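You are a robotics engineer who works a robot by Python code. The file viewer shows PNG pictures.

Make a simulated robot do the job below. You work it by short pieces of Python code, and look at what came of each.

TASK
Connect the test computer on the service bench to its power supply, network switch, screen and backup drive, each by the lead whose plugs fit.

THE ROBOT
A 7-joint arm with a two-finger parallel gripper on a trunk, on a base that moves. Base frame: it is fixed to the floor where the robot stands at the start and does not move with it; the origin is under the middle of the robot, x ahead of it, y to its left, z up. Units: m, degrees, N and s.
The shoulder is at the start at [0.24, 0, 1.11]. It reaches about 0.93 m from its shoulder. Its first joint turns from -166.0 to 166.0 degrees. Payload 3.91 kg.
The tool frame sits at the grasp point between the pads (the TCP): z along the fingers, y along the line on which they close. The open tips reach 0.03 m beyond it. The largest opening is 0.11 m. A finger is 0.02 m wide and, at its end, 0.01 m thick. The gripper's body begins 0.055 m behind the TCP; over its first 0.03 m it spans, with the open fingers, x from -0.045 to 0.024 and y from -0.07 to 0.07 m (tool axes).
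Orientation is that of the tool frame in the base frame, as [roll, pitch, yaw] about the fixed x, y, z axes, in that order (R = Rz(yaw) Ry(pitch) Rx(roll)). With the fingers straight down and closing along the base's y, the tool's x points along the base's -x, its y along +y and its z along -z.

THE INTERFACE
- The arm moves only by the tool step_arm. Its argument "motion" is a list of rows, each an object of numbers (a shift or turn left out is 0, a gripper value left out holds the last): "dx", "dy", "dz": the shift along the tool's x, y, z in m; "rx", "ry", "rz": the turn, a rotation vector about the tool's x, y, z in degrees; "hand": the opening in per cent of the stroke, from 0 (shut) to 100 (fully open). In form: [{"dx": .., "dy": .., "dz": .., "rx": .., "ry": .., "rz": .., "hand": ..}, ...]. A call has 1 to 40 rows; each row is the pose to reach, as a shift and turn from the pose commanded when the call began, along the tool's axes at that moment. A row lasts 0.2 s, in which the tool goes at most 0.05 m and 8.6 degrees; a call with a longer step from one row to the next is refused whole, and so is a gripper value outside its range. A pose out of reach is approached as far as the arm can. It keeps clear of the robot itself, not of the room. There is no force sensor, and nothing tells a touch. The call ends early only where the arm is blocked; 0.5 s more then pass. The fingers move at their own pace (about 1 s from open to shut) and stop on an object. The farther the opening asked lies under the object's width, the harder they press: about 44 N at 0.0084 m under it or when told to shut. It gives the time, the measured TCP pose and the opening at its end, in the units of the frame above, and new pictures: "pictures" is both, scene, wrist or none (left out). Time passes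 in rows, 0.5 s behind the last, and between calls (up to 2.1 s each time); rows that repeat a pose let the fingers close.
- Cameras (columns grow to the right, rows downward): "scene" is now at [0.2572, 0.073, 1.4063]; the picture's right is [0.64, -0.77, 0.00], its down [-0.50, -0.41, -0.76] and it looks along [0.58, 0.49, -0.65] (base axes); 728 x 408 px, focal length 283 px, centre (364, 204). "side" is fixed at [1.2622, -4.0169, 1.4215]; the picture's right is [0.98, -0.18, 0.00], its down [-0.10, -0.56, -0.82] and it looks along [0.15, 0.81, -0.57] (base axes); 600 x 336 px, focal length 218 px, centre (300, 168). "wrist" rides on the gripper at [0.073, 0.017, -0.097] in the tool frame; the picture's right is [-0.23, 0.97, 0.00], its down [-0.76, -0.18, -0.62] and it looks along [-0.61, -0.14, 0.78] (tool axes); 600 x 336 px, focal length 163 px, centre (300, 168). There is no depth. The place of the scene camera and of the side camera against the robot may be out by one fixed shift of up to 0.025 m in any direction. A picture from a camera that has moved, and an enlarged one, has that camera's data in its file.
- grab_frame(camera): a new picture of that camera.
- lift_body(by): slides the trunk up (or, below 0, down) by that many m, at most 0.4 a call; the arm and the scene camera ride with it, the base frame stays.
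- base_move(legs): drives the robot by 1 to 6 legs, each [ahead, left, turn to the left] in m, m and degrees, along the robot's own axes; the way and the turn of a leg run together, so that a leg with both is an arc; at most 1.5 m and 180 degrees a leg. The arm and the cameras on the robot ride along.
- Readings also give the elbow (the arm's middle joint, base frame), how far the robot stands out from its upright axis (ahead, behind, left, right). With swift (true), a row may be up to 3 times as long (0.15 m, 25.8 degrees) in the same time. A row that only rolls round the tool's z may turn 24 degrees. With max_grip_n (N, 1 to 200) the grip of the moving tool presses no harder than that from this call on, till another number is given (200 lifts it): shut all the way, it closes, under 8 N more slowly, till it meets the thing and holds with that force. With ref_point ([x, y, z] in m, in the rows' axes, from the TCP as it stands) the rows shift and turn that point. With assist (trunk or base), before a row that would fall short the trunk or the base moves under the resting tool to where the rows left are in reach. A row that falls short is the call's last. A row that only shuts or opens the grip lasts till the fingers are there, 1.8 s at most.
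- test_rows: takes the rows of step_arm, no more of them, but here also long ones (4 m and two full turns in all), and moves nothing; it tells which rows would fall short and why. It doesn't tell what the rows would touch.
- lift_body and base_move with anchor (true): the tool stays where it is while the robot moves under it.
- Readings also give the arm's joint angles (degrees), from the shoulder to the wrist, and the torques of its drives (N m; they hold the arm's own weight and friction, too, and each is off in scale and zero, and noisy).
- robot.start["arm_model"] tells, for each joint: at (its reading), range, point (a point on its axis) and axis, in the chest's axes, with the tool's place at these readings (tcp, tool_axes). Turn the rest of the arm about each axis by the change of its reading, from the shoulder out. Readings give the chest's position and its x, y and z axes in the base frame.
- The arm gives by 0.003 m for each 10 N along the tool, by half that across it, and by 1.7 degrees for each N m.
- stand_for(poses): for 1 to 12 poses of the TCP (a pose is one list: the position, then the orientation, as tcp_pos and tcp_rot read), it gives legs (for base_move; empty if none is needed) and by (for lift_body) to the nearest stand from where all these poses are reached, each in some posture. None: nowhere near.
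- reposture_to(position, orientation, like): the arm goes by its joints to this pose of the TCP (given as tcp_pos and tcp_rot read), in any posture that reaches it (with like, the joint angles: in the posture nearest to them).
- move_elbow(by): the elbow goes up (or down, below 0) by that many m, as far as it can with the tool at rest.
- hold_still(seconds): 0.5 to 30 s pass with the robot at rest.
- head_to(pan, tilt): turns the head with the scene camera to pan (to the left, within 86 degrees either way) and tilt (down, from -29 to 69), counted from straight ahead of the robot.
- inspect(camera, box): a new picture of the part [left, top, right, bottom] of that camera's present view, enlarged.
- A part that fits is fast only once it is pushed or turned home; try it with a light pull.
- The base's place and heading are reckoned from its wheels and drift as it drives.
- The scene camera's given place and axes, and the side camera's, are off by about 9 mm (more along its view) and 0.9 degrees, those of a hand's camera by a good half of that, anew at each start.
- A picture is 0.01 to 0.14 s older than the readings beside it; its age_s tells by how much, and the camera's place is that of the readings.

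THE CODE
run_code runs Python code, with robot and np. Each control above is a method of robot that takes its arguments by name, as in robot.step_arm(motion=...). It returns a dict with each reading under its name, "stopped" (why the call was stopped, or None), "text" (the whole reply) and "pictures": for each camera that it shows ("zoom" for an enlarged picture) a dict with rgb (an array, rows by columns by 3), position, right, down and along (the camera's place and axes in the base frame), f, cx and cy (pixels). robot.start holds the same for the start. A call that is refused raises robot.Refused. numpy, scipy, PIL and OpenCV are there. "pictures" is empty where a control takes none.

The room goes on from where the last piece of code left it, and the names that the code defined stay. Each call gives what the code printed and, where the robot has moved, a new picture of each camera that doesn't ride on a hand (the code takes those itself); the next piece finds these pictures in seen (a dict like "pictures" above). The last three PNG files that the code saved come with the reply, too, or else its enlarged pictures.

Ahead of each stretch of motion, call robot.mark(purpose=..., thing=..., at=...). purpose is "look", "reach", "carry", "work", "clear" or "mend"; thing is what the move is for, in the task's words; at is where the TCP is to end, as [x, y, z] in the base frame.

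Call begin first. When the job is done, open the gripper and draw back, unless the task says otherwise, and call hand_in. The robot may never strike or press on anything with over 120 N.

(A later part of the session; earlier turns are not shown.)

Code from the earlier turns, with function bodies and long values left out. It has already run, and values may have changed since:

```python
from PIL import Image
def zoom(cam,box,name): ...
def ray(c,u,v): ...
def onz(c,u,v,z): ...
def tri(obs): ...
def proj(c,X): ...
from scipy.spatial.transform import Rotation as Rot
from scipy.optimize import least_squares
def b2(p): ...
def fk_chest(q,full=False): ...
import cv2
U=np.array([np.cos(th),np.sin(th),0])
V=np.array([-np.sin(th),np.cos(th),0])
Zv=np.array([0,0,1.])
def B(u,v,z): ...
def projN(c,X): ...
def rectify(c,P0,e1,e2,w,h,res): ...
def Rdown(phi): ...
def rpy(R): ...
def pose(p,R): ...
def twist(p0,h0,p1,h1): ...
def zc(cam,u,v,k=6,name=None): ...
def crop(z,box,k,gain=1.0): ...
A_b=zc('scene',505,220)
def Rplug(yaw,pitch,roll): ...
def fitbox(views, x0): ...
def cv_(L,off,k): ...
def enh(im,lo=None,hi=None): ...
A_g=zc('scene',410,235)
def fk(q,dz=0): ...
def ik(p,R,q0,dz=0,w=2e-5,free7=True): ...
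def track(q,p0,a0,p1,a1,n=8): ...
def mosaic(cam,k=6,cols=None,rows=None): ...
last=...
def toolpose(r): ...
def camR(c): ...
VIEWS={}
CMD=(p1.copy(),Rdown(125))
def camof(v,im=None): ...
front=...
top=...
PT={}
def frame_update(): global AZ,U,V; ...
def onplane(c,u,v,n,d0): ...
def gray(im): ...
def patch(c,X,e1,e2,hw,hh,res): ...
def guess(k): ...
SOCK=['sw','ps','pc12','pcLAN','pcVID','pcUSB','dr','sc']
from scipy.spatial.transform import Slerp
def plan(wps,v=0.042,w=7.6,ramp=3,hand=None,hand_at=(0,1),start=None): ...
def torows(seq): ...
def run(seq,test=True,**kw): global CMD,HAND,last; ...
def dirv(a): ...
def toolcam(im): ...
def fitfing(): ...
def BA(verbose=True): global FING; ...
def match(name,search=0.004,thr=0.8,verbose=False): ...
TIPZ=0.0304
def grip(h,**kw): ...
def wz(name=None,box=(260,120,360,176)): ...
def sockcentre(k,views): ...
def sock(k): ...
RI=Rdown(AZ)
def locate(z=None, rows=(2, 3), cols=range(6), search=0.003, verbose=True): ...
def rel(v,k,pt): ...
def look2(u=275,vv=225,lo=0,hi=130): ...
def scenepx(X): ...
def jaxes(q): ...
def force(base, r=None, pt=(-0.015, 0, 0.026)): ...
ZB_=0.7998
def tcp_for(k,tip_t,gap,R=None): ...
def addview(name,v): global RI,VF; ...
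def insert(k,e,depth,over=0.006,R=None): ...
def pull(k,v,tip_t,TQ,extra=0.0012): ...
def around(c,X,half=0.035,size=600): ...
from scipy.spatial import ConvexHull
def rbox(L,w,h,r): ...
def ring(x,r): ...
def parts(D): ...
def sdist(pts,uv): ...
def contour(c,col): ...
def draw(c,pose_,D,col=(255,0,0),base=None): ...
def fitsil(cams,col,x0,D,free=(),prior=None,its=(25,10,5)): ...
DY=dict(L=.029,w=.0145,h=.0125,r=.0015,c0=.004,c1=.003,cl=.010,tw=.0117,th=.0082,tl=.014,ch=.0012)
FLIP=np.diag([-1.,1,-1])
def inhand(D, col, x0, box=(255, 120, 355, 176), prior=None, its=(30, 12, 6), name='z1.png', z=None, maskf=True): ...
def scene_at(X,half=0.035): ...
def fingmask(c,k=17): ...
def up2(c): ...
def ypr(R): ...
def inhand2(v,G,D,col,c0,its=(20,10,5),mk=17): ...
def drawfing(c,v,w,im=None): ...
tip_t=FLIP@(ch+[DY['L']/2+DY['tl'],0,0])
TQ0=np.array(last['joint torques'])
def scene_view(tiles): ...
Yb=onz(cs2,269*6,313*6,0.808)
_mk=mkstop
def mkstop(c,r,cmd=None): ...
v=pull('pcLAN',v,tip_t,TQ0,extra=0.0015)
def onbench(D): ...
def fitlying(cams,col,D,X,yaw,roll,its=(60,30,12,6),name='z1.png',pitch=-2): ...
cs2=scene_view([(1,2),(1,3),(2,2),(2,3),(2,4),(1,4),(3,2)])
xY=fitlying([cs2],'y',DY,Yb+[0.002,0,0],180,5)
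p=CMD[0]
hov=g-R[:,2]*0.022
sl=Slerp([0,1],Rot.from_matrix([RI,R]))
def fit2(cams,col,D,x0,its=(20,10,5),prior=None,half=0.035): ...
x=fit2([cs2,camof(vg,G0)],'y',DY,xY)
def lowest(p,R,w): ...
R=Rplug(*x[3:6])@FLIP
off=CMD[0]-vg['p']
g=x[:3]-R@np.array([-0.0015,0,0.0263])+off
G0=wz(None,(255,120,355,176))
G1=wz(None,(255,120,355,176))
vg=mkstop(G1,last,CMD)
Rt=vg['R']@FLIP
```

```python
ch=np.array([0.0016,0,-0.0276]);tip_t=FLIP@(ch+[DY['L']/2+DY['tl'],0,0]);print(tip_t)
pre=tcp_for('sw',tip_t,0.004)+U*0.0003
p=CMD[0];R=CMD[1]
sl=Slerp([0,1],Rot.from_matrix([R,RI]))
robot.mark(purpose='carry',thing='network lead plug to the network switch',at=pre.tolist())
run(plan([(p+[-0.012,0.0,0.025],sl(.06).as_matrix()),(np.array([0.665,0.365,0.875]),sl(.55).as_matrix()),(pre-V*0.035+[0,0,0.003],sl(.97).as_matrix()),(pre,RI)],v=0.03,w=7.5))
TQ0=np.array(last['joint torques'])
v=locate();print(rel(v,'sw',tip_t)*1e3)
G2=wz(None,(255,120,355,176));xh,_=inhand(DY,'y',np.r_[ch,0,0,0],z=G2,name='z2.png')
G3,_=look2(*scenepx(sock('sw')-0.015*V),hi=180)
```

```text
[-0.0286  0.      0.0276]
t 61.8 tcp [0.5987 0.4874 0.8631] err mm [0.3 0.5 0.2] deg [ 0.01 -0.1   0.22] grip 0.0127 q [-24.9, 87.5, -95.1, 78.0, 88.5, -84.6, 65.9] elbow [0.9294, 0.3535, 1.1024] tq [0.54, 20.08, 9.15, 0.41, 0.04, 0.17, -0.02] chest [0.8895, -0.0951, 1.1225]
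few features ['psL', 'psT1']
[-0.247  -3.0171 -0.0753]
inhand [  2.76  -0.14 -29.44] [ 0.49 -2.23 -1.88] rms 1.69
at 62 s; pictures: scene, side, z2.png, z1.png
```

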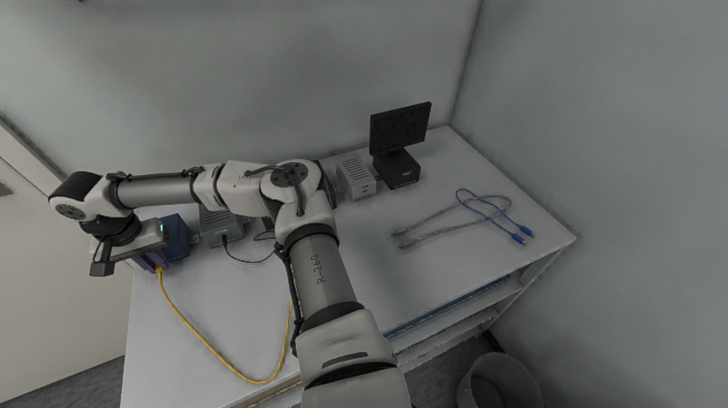

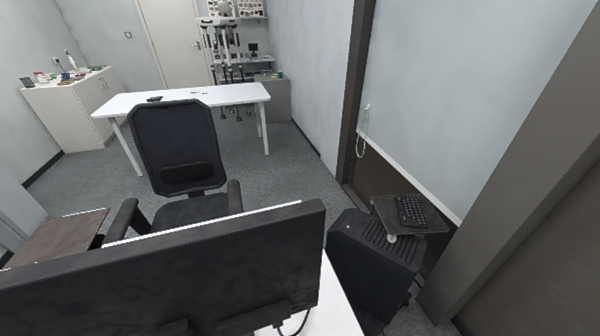

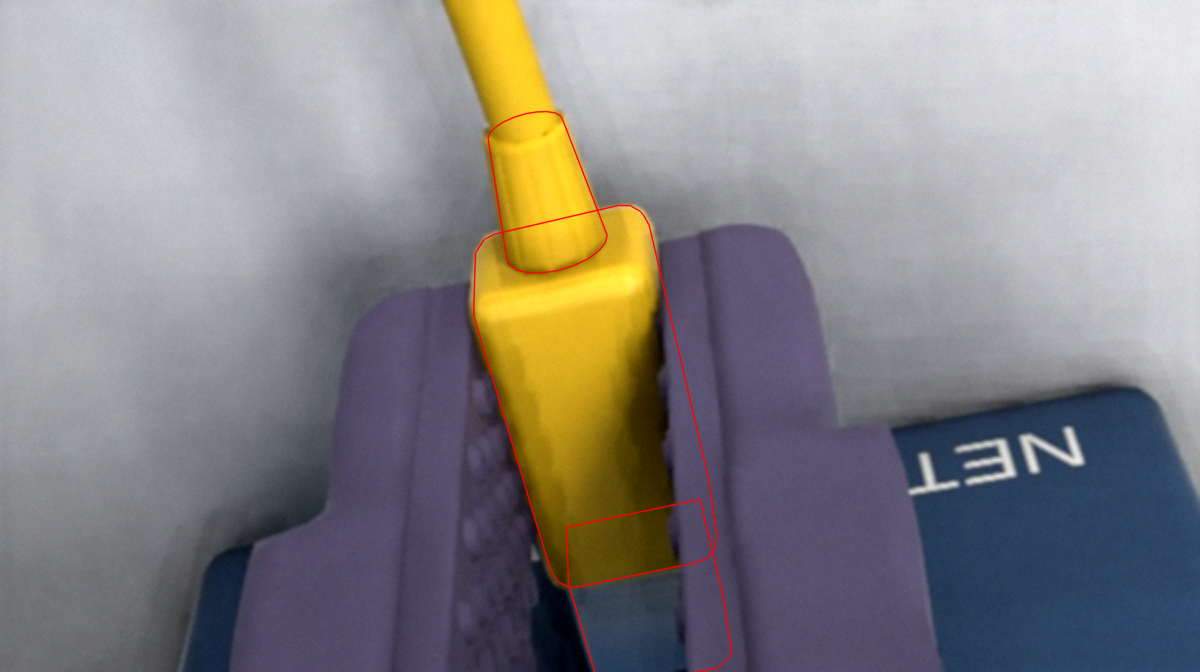

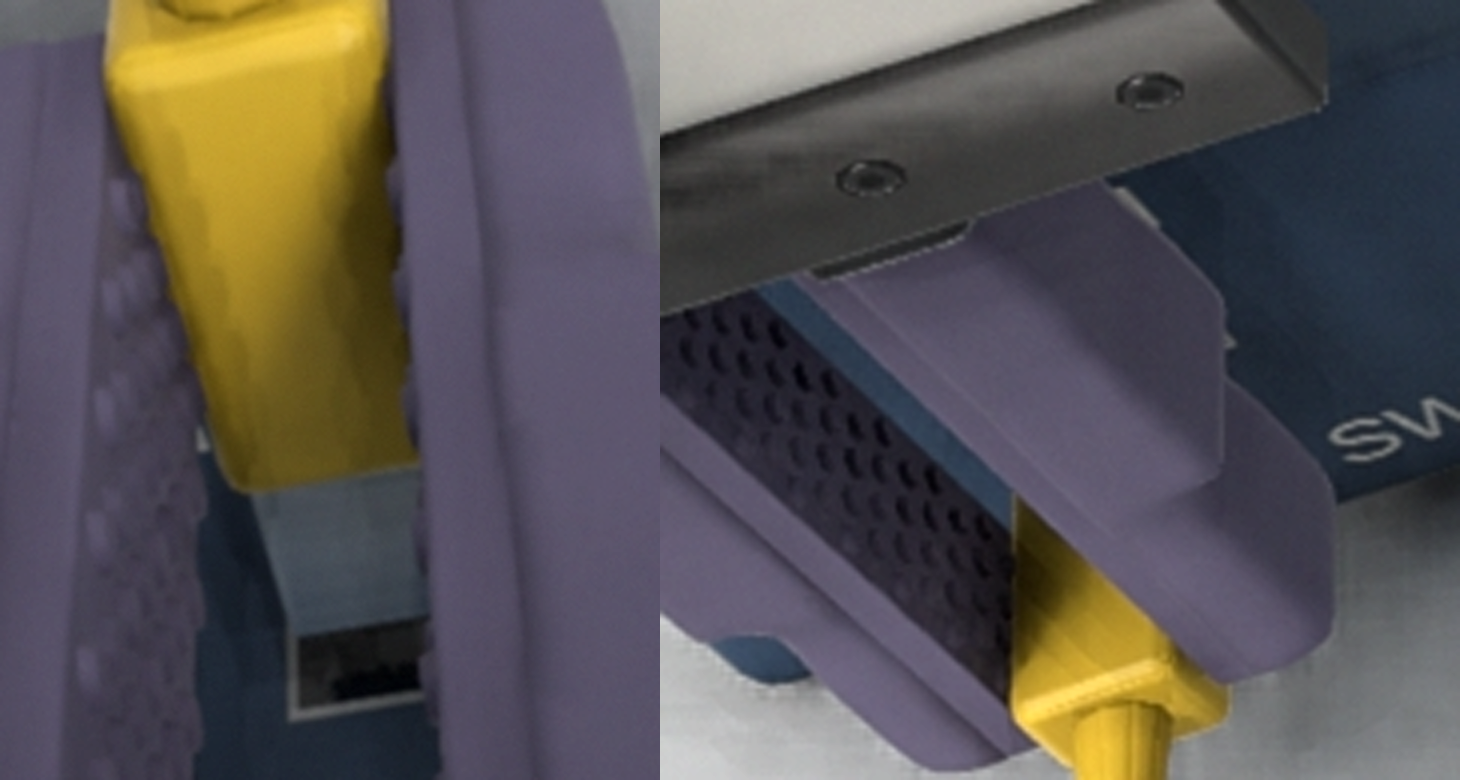

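```python
extra={'swT0':(180,886),'swT3':(378,823),'psT0':(585,756),'psT3':(720,710),'psT4':(655,732),'drT0':(1450,478),'drT3':(1530,451),'scT0':(1686,404),'scT3':(1782,371),'scT4':(1730,388),'pcT0':(1025,615),'pcT4':(1195,560),'pcT5':(1075,598),'pcT6':(1145,576)}
cs=camof(VIEWS['S'])
for k,uv in extra.items():
    front[k]=uv;VIEWS['S']['obs'][k]=(np.array(uv)+700.5,0.15)
    same=[j for j in front if j[:2]==k[:2] and j in PT]
    PT[k]=onplane(cs,uv[0]+700.5,uv[1]+700.5,V,np.median([PT[j]@V for j in same]))
def match(name,search=0.004,thr=0.8,verbose=False):
    v=VIEWS[name];c=camof(v);cs=camof(VIEWS['S']);res=0.0002;got={}
    for k in {**front,**top}:
        X=guess(k)
        e1,e2,n=(U,-Zv,-V) if k in front else (U,-V,Zv)
        hw,hh=((0.011,0.008) if k in SOCK else (0.013,0.0065)) if k in front else (0.005,0.0055)
        if k in ('ps','pc12'): hw,hh=0.006,0.006
        if k in extra: hw,hh=0.0065,0.005
        X=onplane(cs,*VIEWS['S']['obs'][k][0],n,X@n)
        d=c['position']-X;cosi=d@n/np.linalg.norm(d)
        if cosi<0.15: continue
        T=patch(cs,X,e1,e2,hw,hh,res);I=patch(c,X,e1,e2,hw+search,hh+search,res)
        if I is None: continue
        T=cv2.GaussianBlur(T,(0,0),1.5);I=cv2.GaussianBlur(I,(0,0),2)
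        m=cv2.matchTemplate(I,T,cv2.TM_CCOEFF_NORMED);j,i=np.unravel_index(m.argmax(),m.shape)
        if not m[j,i]>=thr or min(i,j)==0 or i==m.shape[1]-1 or j==m.shape[0]-1: continue
        di=(m[j,i-1]-m[j,i+1])/(2*(m[j,i-1]-2*m[j,i]+m[j,i+1]));dj=(m[j-1,i]-m[j+1,i])/(2*(m[j-1,i]-2*m[j,i]+m[j+1,i]))
        a=(i+di-(m.shape[1]-1)/2)*res;b=(j+dj-(m.shape[0]-1)/2)*res
        px=c['f']/((X-c['position'])@c['along'])*(0.00004 if k in front else 0.0001)
        got[k]=(proj(c,X+a*e1+b*e2),max(0.2,px),m[j,i],a,b)
    v['obs']={k:o[:2] for k,o in got.items()}
    if verbose: print(name,{k:(round(float(o[2]),2),round(float(o[3])*1e3,1),round(float(o[4])*1e3,1)) for k,o in got.items()})
M6=mosaic('wrist',6,rows=(2,3,4))
v=locate(z=M6,search=0.004);print(list(v['obs']),rel(v,'sw',tip_t)*1e3)
Image.fromarray(cv2.resize(enh(M6['rgb'][672:1680]),None,fx=.5,fy=.5,interpolation=cv2.INTER_AREA)).save('z1.png')
```

```text
locate n 11 rms 0.72 p-cmd UVZ mm [-0.35  0.51 -0.33] rot UVZ [ 0.06 -0.13  0.24]
['psL', 'psT1', 'pcLANL', 'pcVIDL', 'pcUSBL', 'swT0', 'psT0', 'psT4', 'pcFR', 'drBL', 'drBR'] [-0.1005 -3.4625 -0.2987]
at 62 s; pictures: z1.png
```

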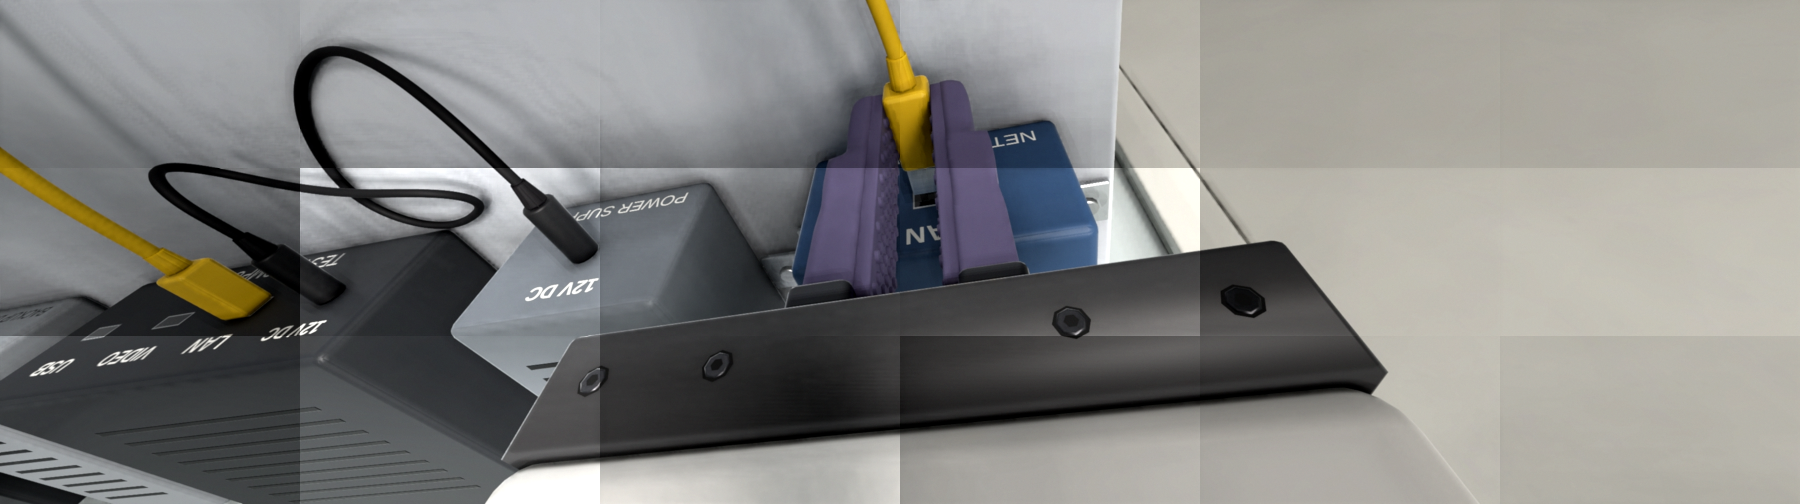

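```python
e=rel(v,'sw',tip_t)
robot.mark(purpose='work',thing='network lead plug into the network switch',at=(CMD[0]+V*0.017).tolist())
insert('sw',e,0.0133,over=0.0075);print(force(TQ0))
v=locate(rows=(2,3,4),search=0.004);print(rel(v,'sw',tip_t)*1e3)
G3,_=look2(*scenepx(sock('sw')-0.015*V),hi=180)
```

```text
t 63.5 tcp [0.5944 0.505  0.8629] err mm [-0.9 -5.9 -0.3] deg [-1.24 -0.57  0.02] grip 0.0127 q [-27.2, 86.9, -94.3, 71.5, 89.5, -85.8, 61.9] elbow [0.9157, 0.3503, 1.0998] tq [3.02, 26.38, 11.57, -3.62, -2.7, 2.18, -0.08] chest [0.8906, -0.0962, 1.1209]
[-2.1 14.4  3.7]
locate n 16 rms 0.68 p-cmd UVZ mm [-0.59 -6.31 -0.41] rot UVZ [-1.18 -0.27 -0.  ]
[-0.0612 13.3739 -0.6942]
at 63 s; pictures: scene, side, z1.png
```

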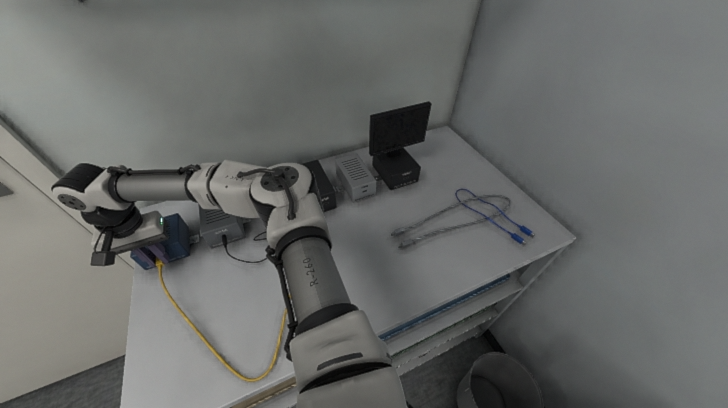

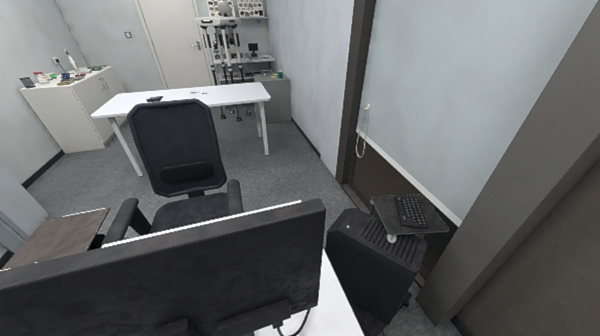

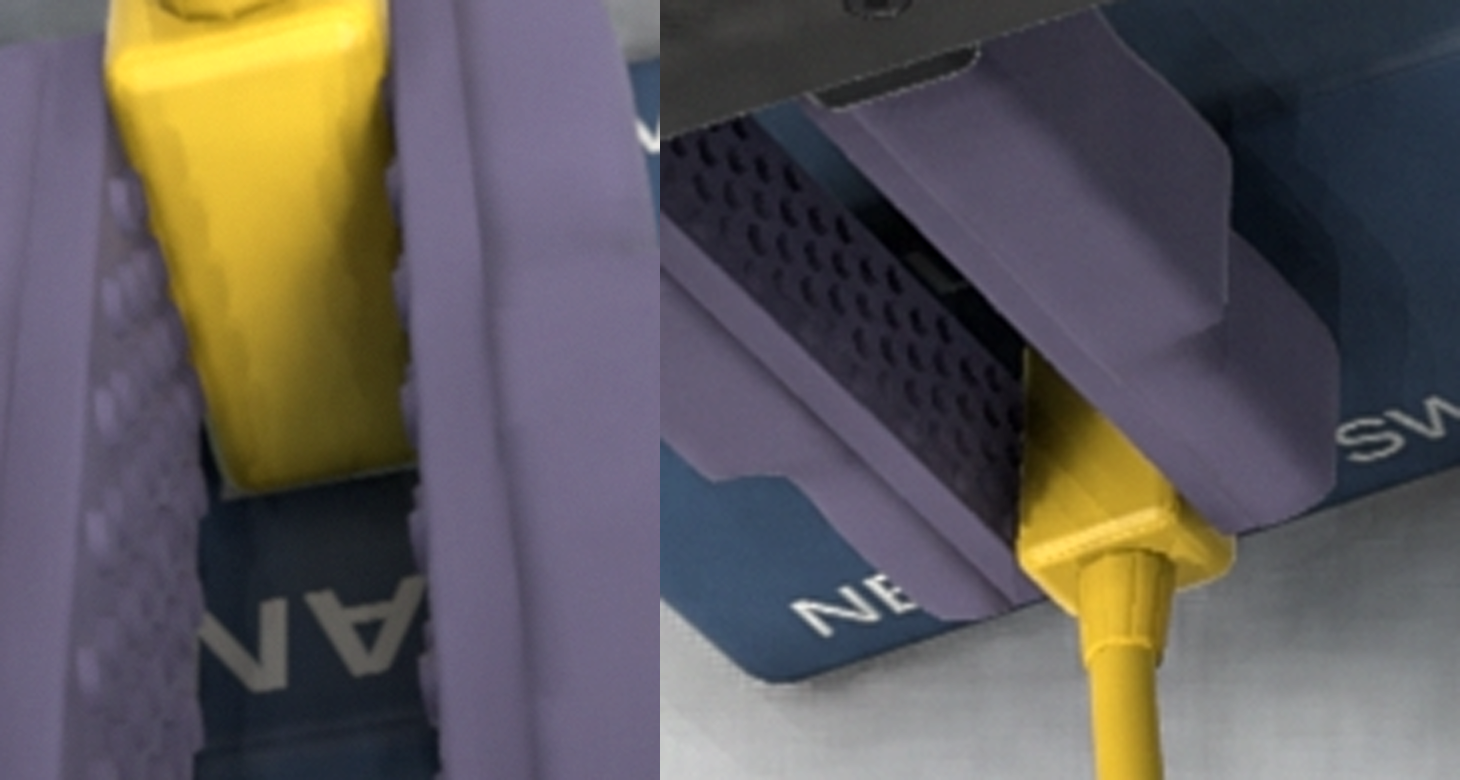

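```python
_loc=locate
def locate(z=None,rows=(2,3,4),cols=range(6),search=0.004,verbose=True): return _loc(z,rows,cols,search,verbose)
v=pull('sw',v,tip_t,TQ0,extra=0.0012)
cs=camof(VIEWS['S']);c1=camof(VIEWS['M1']);c2=camof(VIEWS['M2'])
DB=dict(L=.028,w=.016,h=.008,r=.002,c0=.0036,c1=.0022,cl=.0097,tw=.012,th=.0045,tl=.0105,ch=.001)
FB=[];ims=[]
for uv in ((250+507/2.5,100+497/2.5),(250+633/2.5,100+380/2.5)):
    X=onz(camof(VIEWS['S'],A_b),*uv,0.808)
    cams=[around(c,X) for c in (camof(VIEWS['S'],A_b),c1)]
    x,(C,R,Dx),rms=fitsil(cams,'b',np.r_[X,-66,0,90],DB,free=('L','w','h','r','c0','c1'),its=(40,20,8,5));print(x,rms);FB.append(x)
    ims.append(np.hstack([draw(c,(C,R),Dx) for c in cams]))
Image.fromarray(np.vstack(ims)).save('z1.png')
GG=[onz(camof(VIEWS['S'],A_g),230+375/5,130+190/5,0.81),onz(camof(VIEWS['S'],A_g),230+610/5,130+545/5,0.81)];print(GG)
Image.fromarray(np.vstack([np.hstack([enh(around(c,Y)['rgb']) for c in (cs,c1,c2)]) for Y in GG])).save('z2.png')
```

```text
t 64.1 tcp [0.5946 0.5046 0.8625] err mm [-1.7  1.1 -0.7] deg [-0.3  -0.04  0.02] grip 0.0127 q [-26.4, 87.0, -94.3, 73.3, 88.5, -85.1, 63.0] elbow [0.9207, 0.3541, 1.1005] tq [1.05, 22.54, 9.51, 0.41, 0.02, -0.15, 0.04] chest [0.8896, -0.0942, 1.1225]
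force [ 1.4 -0.7  3.6]
locate n 15 rms 0.81 p-cmd UVZ mm [-0.52  0.73 -0.71] rot UVZ [-0.3  -0.08 -0.04]
before [-0.0612 13.3739 -0.6942] after [-0.0665 13.3357 -0.5576]
[  1.445    0.34     0.8067 -67.8134  -0.2196  89.0057   0.0276   0.016    0.0079   0.0021   0.0038   0.0023] 0.47620164346888477
[  1.482    0.355    0.8067 -67.8763  -0.1569  90.1942   0.0277   0.016    0.0081   0.0021   0.0038   0.0023] 0.4748153764920656
[array([1.1594, 0.444 , 0.81  ]), array([1.1646, 0.4043, 0.81  ])]
at 64 s; pictures: scene, side, z1.png, z2.png
```

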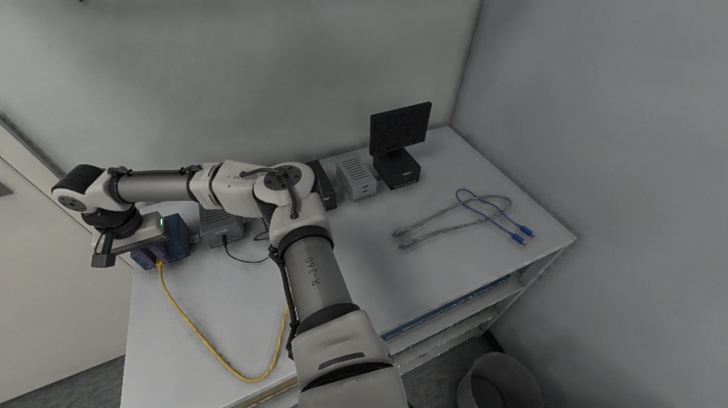

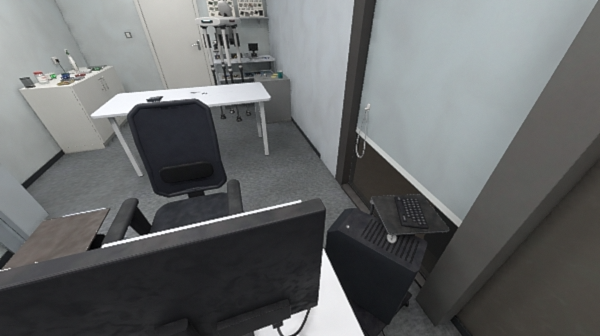

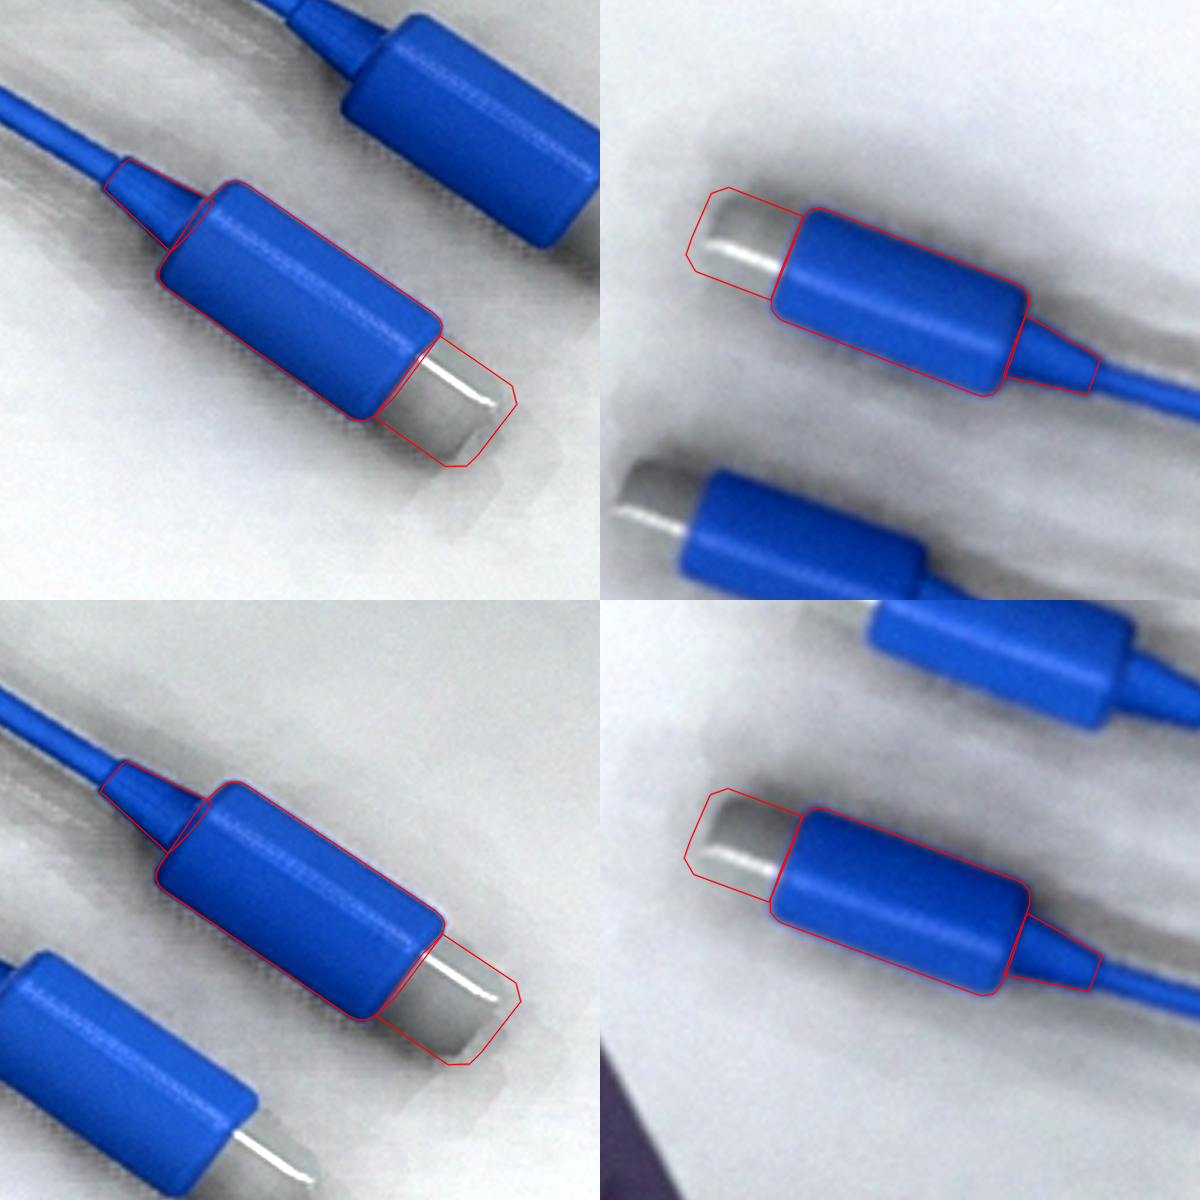

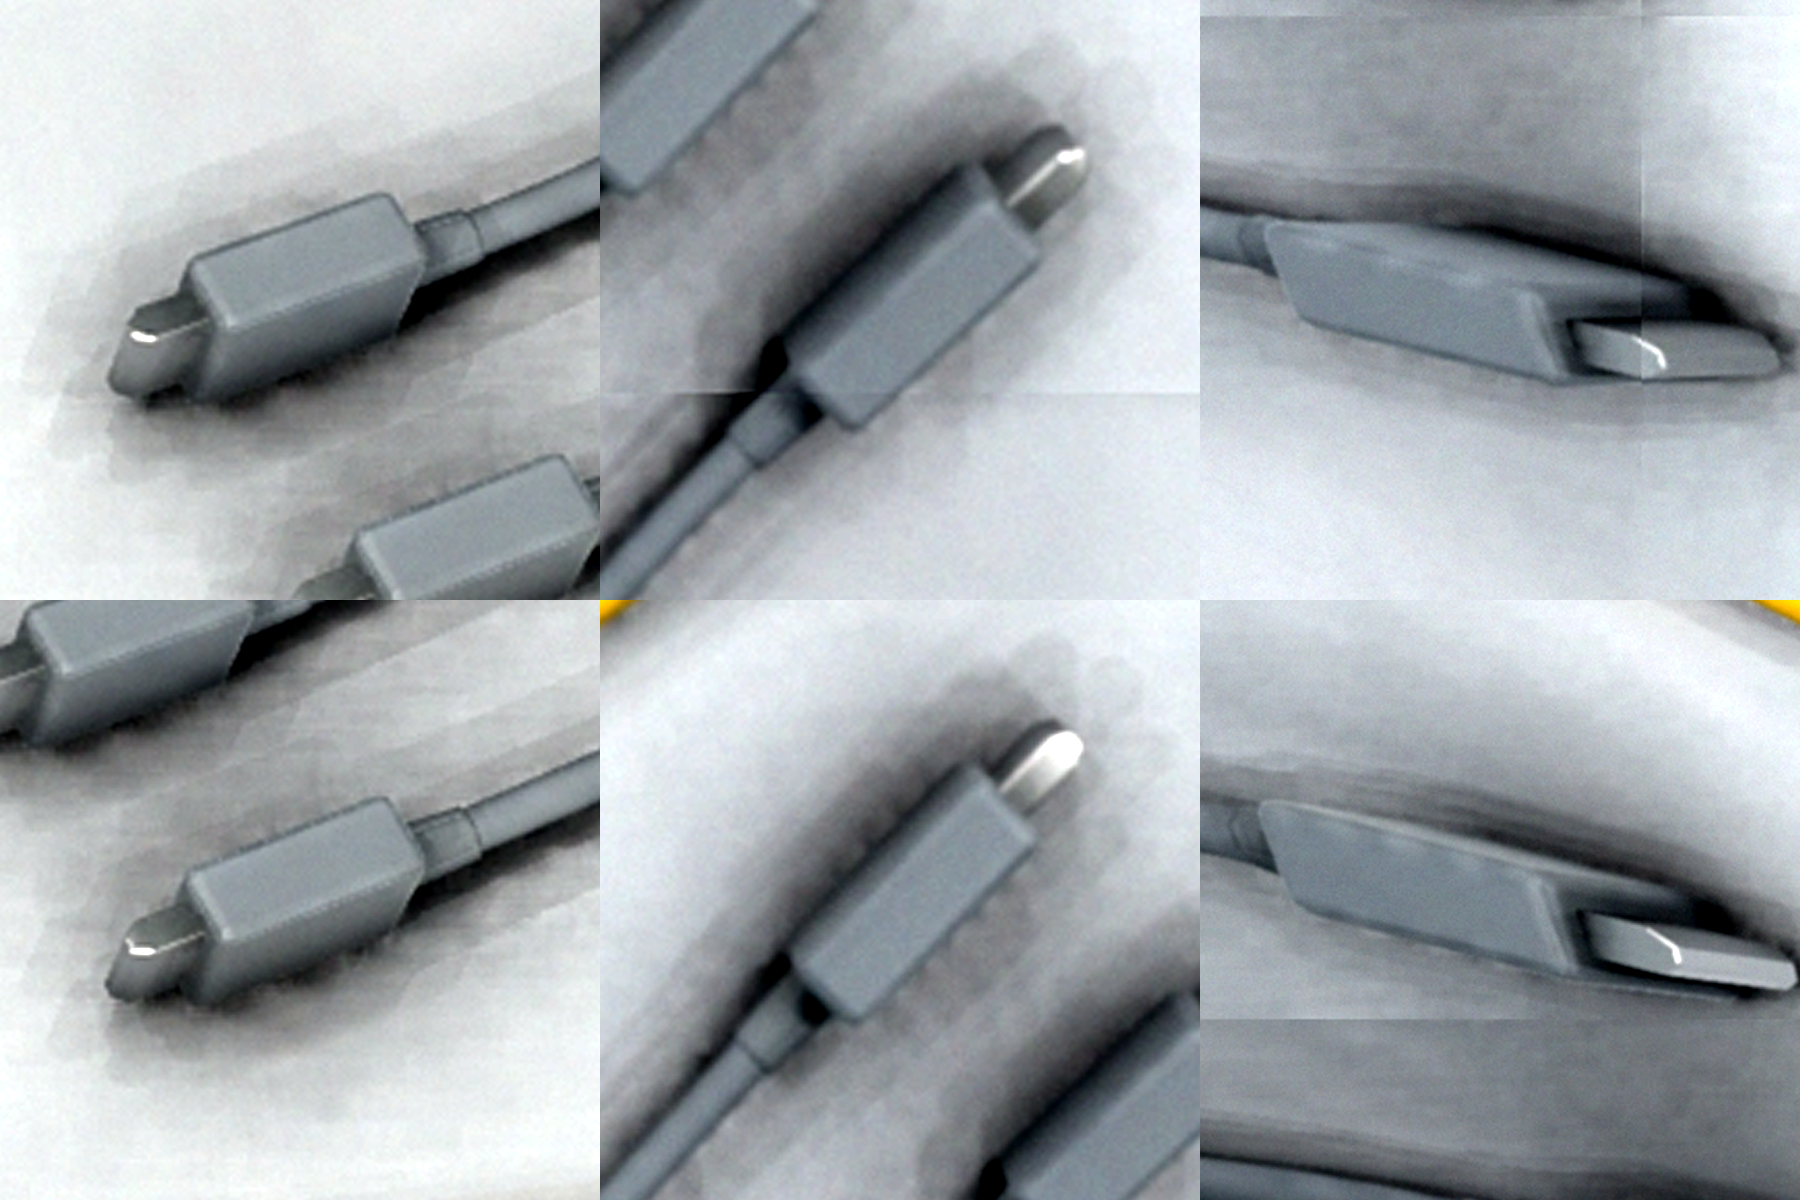

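```python
from scipy.ndimage import map_coordinates
def edgepts(c,C,R,D,gate,use=(0,1,2),step=5):
    im=cv2.GaussianBlur(c['rgb'].astype(np.float32),(0,0),1.3)
    hs=[projN(c,C+P@R.T) for P in parts(D)];out=[]
    for i in use:
        h=hs[i][ConvexHull(hs[i]).vertices];cen=h.mean(0);seg=np.roll(h,-1,0)-h;ln=np.linalg.norm(seg,axis=1);s=np.r_[0,np.cumsum(ln)]
        for t in np.arange(0,s[-1],step):
            j=np.searchsorted(s,t,'right')-1;p=h[j]+seg[j]*(t-s[j])/ln[j];n=np.array([seg[j][1],-seg[j][0]])/ln[j]
            if n@(p-cen)<0: n=-n
            out.append((i,p,n))
    I=np.array([o[0] for o in out]);P=np.array([o[1] for o in out]);N=np.array([o[2] for o in out])
    ok=np.ones(len(P),bool)
    for i in range(3): ok&=(I==i)|(sdist(P,hs[i])>3)
    end=projN(c,C+np.vstack([ring(-D['L']/2-D['cl']+0.001,0.004),ring(-D['L']/2-D['cl']-0.02,0.005)])@R.T);ok&=sdist(P,end)>0
    H,W_=im.shape[:2];ok&=(P[:,0]>gate)&(P[:,1]>gate)&(P[:,0]<W_-gate)&(P[:,1]<H-gate)
    if 'mask' in c: ok&=c['mask'][np.clip(P[:,1].astype(int),0,H-1),np.clip(P[:,0].astype(int),0,W_-1)]
    I,P,N=I[ok],P[ok],N[ok];d=np.arange(-gate,gate+.1,.5);T=np.stack([-N[:,1],N[:,0]],1)
    prof=0
    for tt in(-3,0,3):
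        Q=P[:,None]+d[None,:,None]*N[:,None]+tt*T[:,None]-.5
        prof=prof+np.stack([map_coordinates(im[...,k],[Q[...,1],Q[...,0]],order=1) for k in range(3)],-1)
    g=np.linalg.norm(np.gradient(prof,axis=1),axis=2);k=(g*np.exp(-(d/gate)**2)).argmax(1);gm=g[np.arange(len(g)),k]
    good=gm>1.5
    return I[good],(P+d[k][:,None]*N)[good],np.clip(gm[good]/np.median(gm[good]),0.3,1.2)
def fitedge(cams,x0,D,free=(),prior=None,its=(16,10,6,4),use=(0,1,2)):
    D=dict(D);x=np.r_[x0,[D[k] for k in free]]
    def un(x): return x[:3],Rplug(*x[3:6]),{**D,**dict(zip(free,x[6:]))}
    for gate in its:
        E=[edgepts(c,*un(x),gate,use) for c in cams]
        def res(x):
            C,R,Dx=un(x);out=[];Ps=parts(Dx)
            for c,(I,P,w) in zip(cams,E):
                for i in use:
                    if (I==i).any(): out.append(sdist(P[I==i],projN(c,C+Ps[i]@R.T))*w[I==i])
            if prior is not None: out.append(prior(x))
            return np.concatenate(out)
        s=least_squares(res,x,x_scale=np.r_[[1e-3]*3,[2]*3,[1e-3]*len(free)],loss='soft_l1');x=s.x
    return x,un(x),np.sqrt((s.fun**2).mean())
DG=dict(L=.028,w=.0205,h=.0105,r=.002,c0=.0042,c1=.0034,cl=.0097,tw=.014,th=.0045,tl=.009,ch=.001)
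FG=[];ims=[]
for X in GG:
    X=X+[0.001,0,0]
    cams=[around(c,X) for c in (cs,c1,c2)]
    x,(C,R,Dx),rms=fitedge(cams,np.r_[X,186,0,82],DG,its=(30,20,12,8))
    x,(C,R,Dx),rms=fitedge(cams,x,DG,free=('L','w','h','r','c0','c1','tw','th','tl'),its=(10,6,4));print(x,rms);FG.append(x)
    ims.append(np.hstack([draw(c,(C,R),Dx) for c in cams]))
Image.fromarray(np.vstack(ims)).save('z2.png')
```

```text
[  1.1586   0.4442   0.8105 188.026   -2.5995  81.4204   0.0279   0.0199   0.0109   0.0019   0.0038   0.0034   0.0147   0.0042   0.0089] 0.5058305241758517
[  1.1634   0.4041   0.81   187.1493   0.856   77.9939   0.0276   0.0185   0.0102   0.0012   0.0039   0.0028   0.0134   0.0045   0.0089] 0.9524081745075144
at 64 s; pictures: z2.png
```

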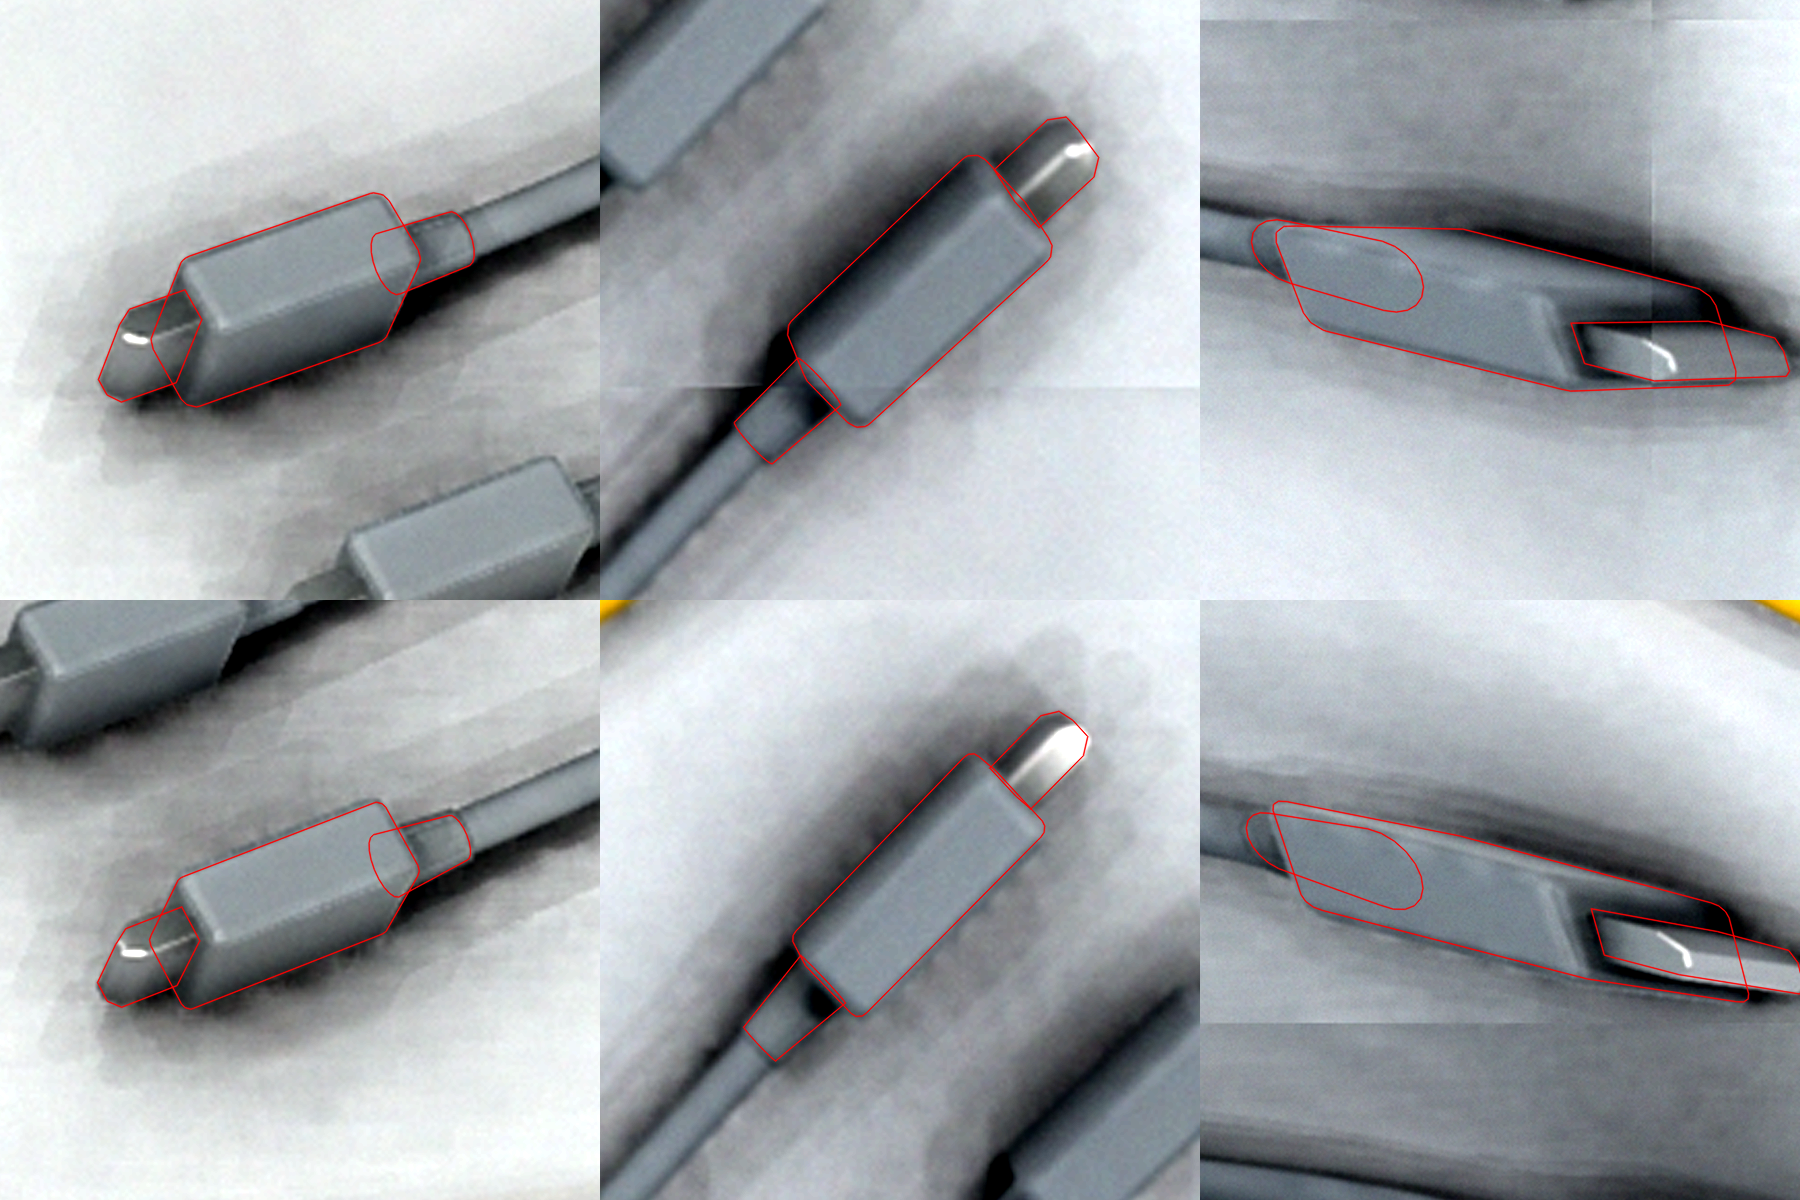

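```python
DG.update(L=.028,w=.020,h=.011,r=.002,c0=.0039,c1=.0033,tw=.014,th=.0045,tl=.009)
DB.update(L=.028,w=.016,h=.008,r=.002,c0=.0038,c1=.0023,tl=.010)
run([(CMD[0]-V*0.001,CMD[1],None)]);print(force(TQ0))
v2=locate();d=rel(v2,'sw',tip_t);print(d*1e3)
if d[1]>0.013:
    robot.mark(purpose='clear',thing='network lead plug in the network switch',at=(CMD[0]+[0,0,0.04]).tolist())
    grip(23)
    p=CMD[0];R=Rdown(187.5)
    m=np.array([1.161,0.4234,ZB_+TIPZ+0.014])
    robot.mark(purpose='reach',thing='screen lead plugs',at=m.tolist())
    sl=Slerp([0,1],Rot.from_matrix([RI,R]))
    run(plan([(p-V*0.004+[0,0,0.035],RI),(np.array([0.88,0.44,0.935]),sl(.5).as_matrix()),(m+[0,0,0.04],sl(.99).as_matrix()),(m+[0,0,0.012],R)],v=0.045,w=7.5,hand=0,hand_at=(.3,.6)))
    G0=wz('z1.png',(255,115,355,171));vg=mkstop(G0,last,CMD)
    cw=up2(camof(vg,G0));im=None
    for x in FG: im=draw(cw,(x[:3],Rplug(*x[3:6])),DG,base=im)
    Image.fromarray(im).save('z1.png')
```

```text
t 64.3 tcp [0.5959 0.5044 0.8623] err mm [-0.5  1.9 -0.9] deg [-0.1  -0.01  0.02] grip 0.0127 q [-26.4, 87.0, -94.3, 73.5, 88.4, -85.0, 63.1] elbow [0.9225, 0.3532, 1.1] tq [0.78, 21.36, 9.25, 1.15, 0.58, -0.63, 0.08] chest [0.8896, -0.0943, 1.1226]
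[ 2.1 -3.8  3.4]
locate n 14 rms 0.73 p-cmd UVZ mm [-0.5   1.68 -0.78] rot UVZ [-0.19 -0.05 -0.02]
[-0.0652 13.3334 -0.5727]
t 65.3 tcp [0.5973 0.5031 0.8628] err mm [ 0.9  0.6 -0.4] deg [-0.    0.    0.02] grip 0.0259 q [-26.2, 87.0, -94.3, 73.9, 88.3, -85.0, 63.4] elbow [0.9253, 0.3518, 1.0987] tq [0.18, 20.89, 8.92, 0.51, 0.11, 0.07, 0.0] chest [0.8899, -0.0944, 1.1202]
t 69.3 tcp [1.1614 0.4237 0.8564] err mm [0.4 0.3 0.2] deg [0.1  0.01 0.  ] grip 0.0001 q [51.1, 86.7, -95.6, 106.2, 85.2, -85.4, -71.4] elbow [1.2892, 0.0873, 1.0916] tq [0.08, 16.86, 9.58, 1.17, -0.01, 0.09, 0.04] chest [0.8894, -0.0959, 1.1157]
at 69 s; pictures: scene, side, z1.png
```

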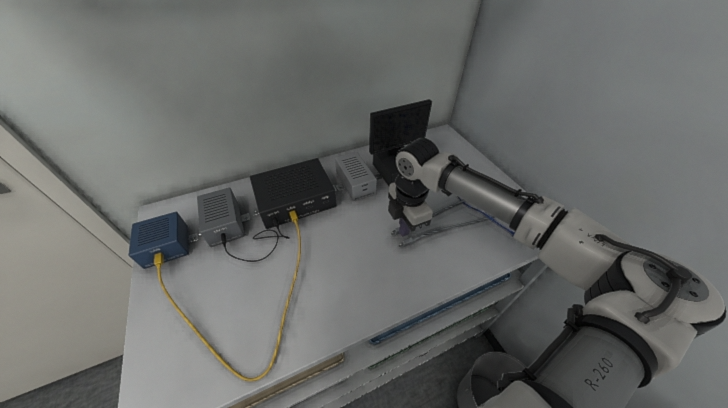

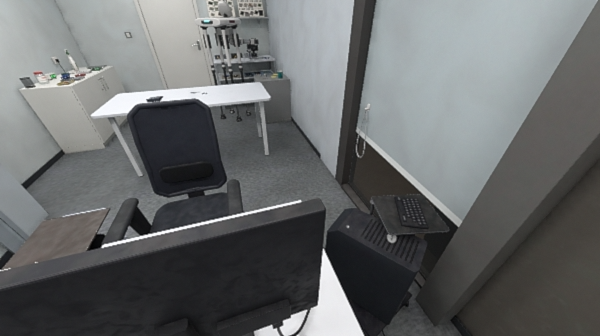

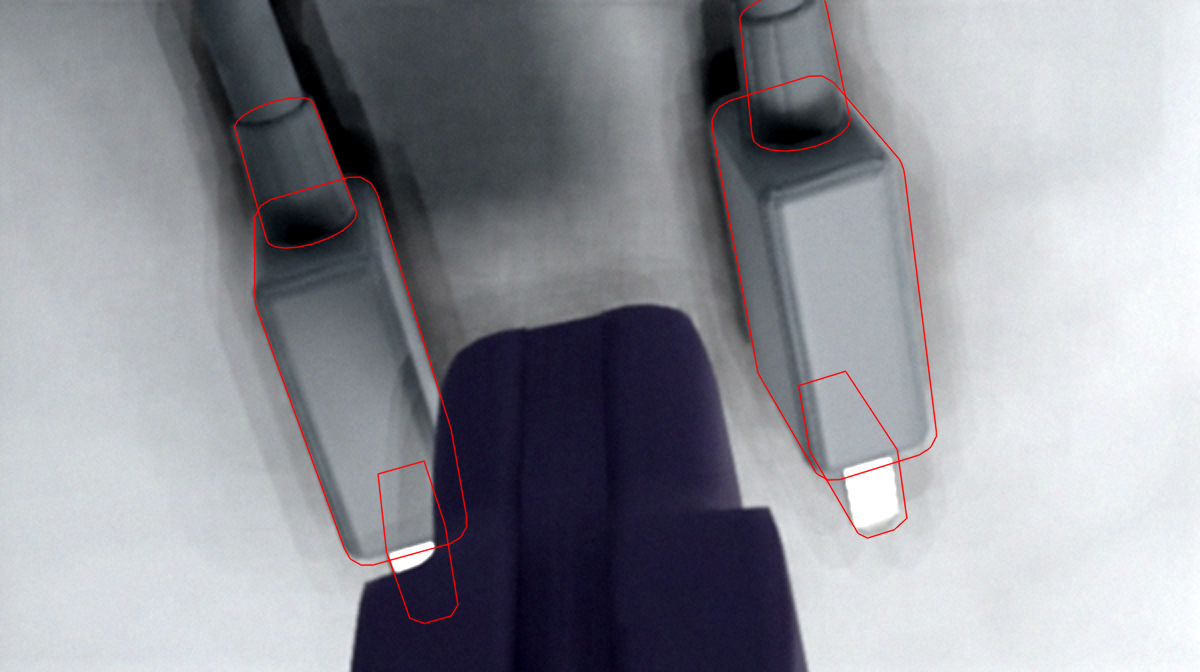

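```python
R=CMD[1]
def spread(m,R,prof,n):
    w=np.linspace(prof[0][0],prof[-1][0],n)
    h=np.interp(w,[a for a,b in prof],[b for a,b in prof])
    return [(np.array([m[0],m[1],ZB_+TIPZ+hh]),R,float(ww/0.11*100)) for ww,hh in zip(w,h)]
prof=[(0.006,0.014),(0.009,0.014),(0.027,0.0172),(0.037,0.0175),(0.046,0.016),(0.057,0.013),(0.062,0.011)]
robot.mark(purpose='work',thing='screen lead plugs: tip them flat',at=[float(m[0]),float(m[1]),ZB_+TIPZ+0.011])
run(plan([(m,R)],v=0.008,ramp=1)+spread(m,R,prof,10))
G0=wz('z1.png',(240,115,370,188))
z=zc('scene',405,235,name='z2.png')
```

```text
t 72.6 tcp [1.1616 0.4225 0.8412] err mm [ 0.6 -0.9  0. ] deg [ 0.11 -0.09  0.  ] grip 0.0618 q [51.0, 85.4, -97.4, 105.8, 83.4, -84.1, -71.4] elbow [1.2884, 0.0877, 1.0883] tq [0.46, 16.39, 9.35, 1.12, 0.03, 0.09, 0.02] chest [0.8903, -0.0951, 1.1199]
at 73 s; pictures: scene, side, z1.png, z2.png
```

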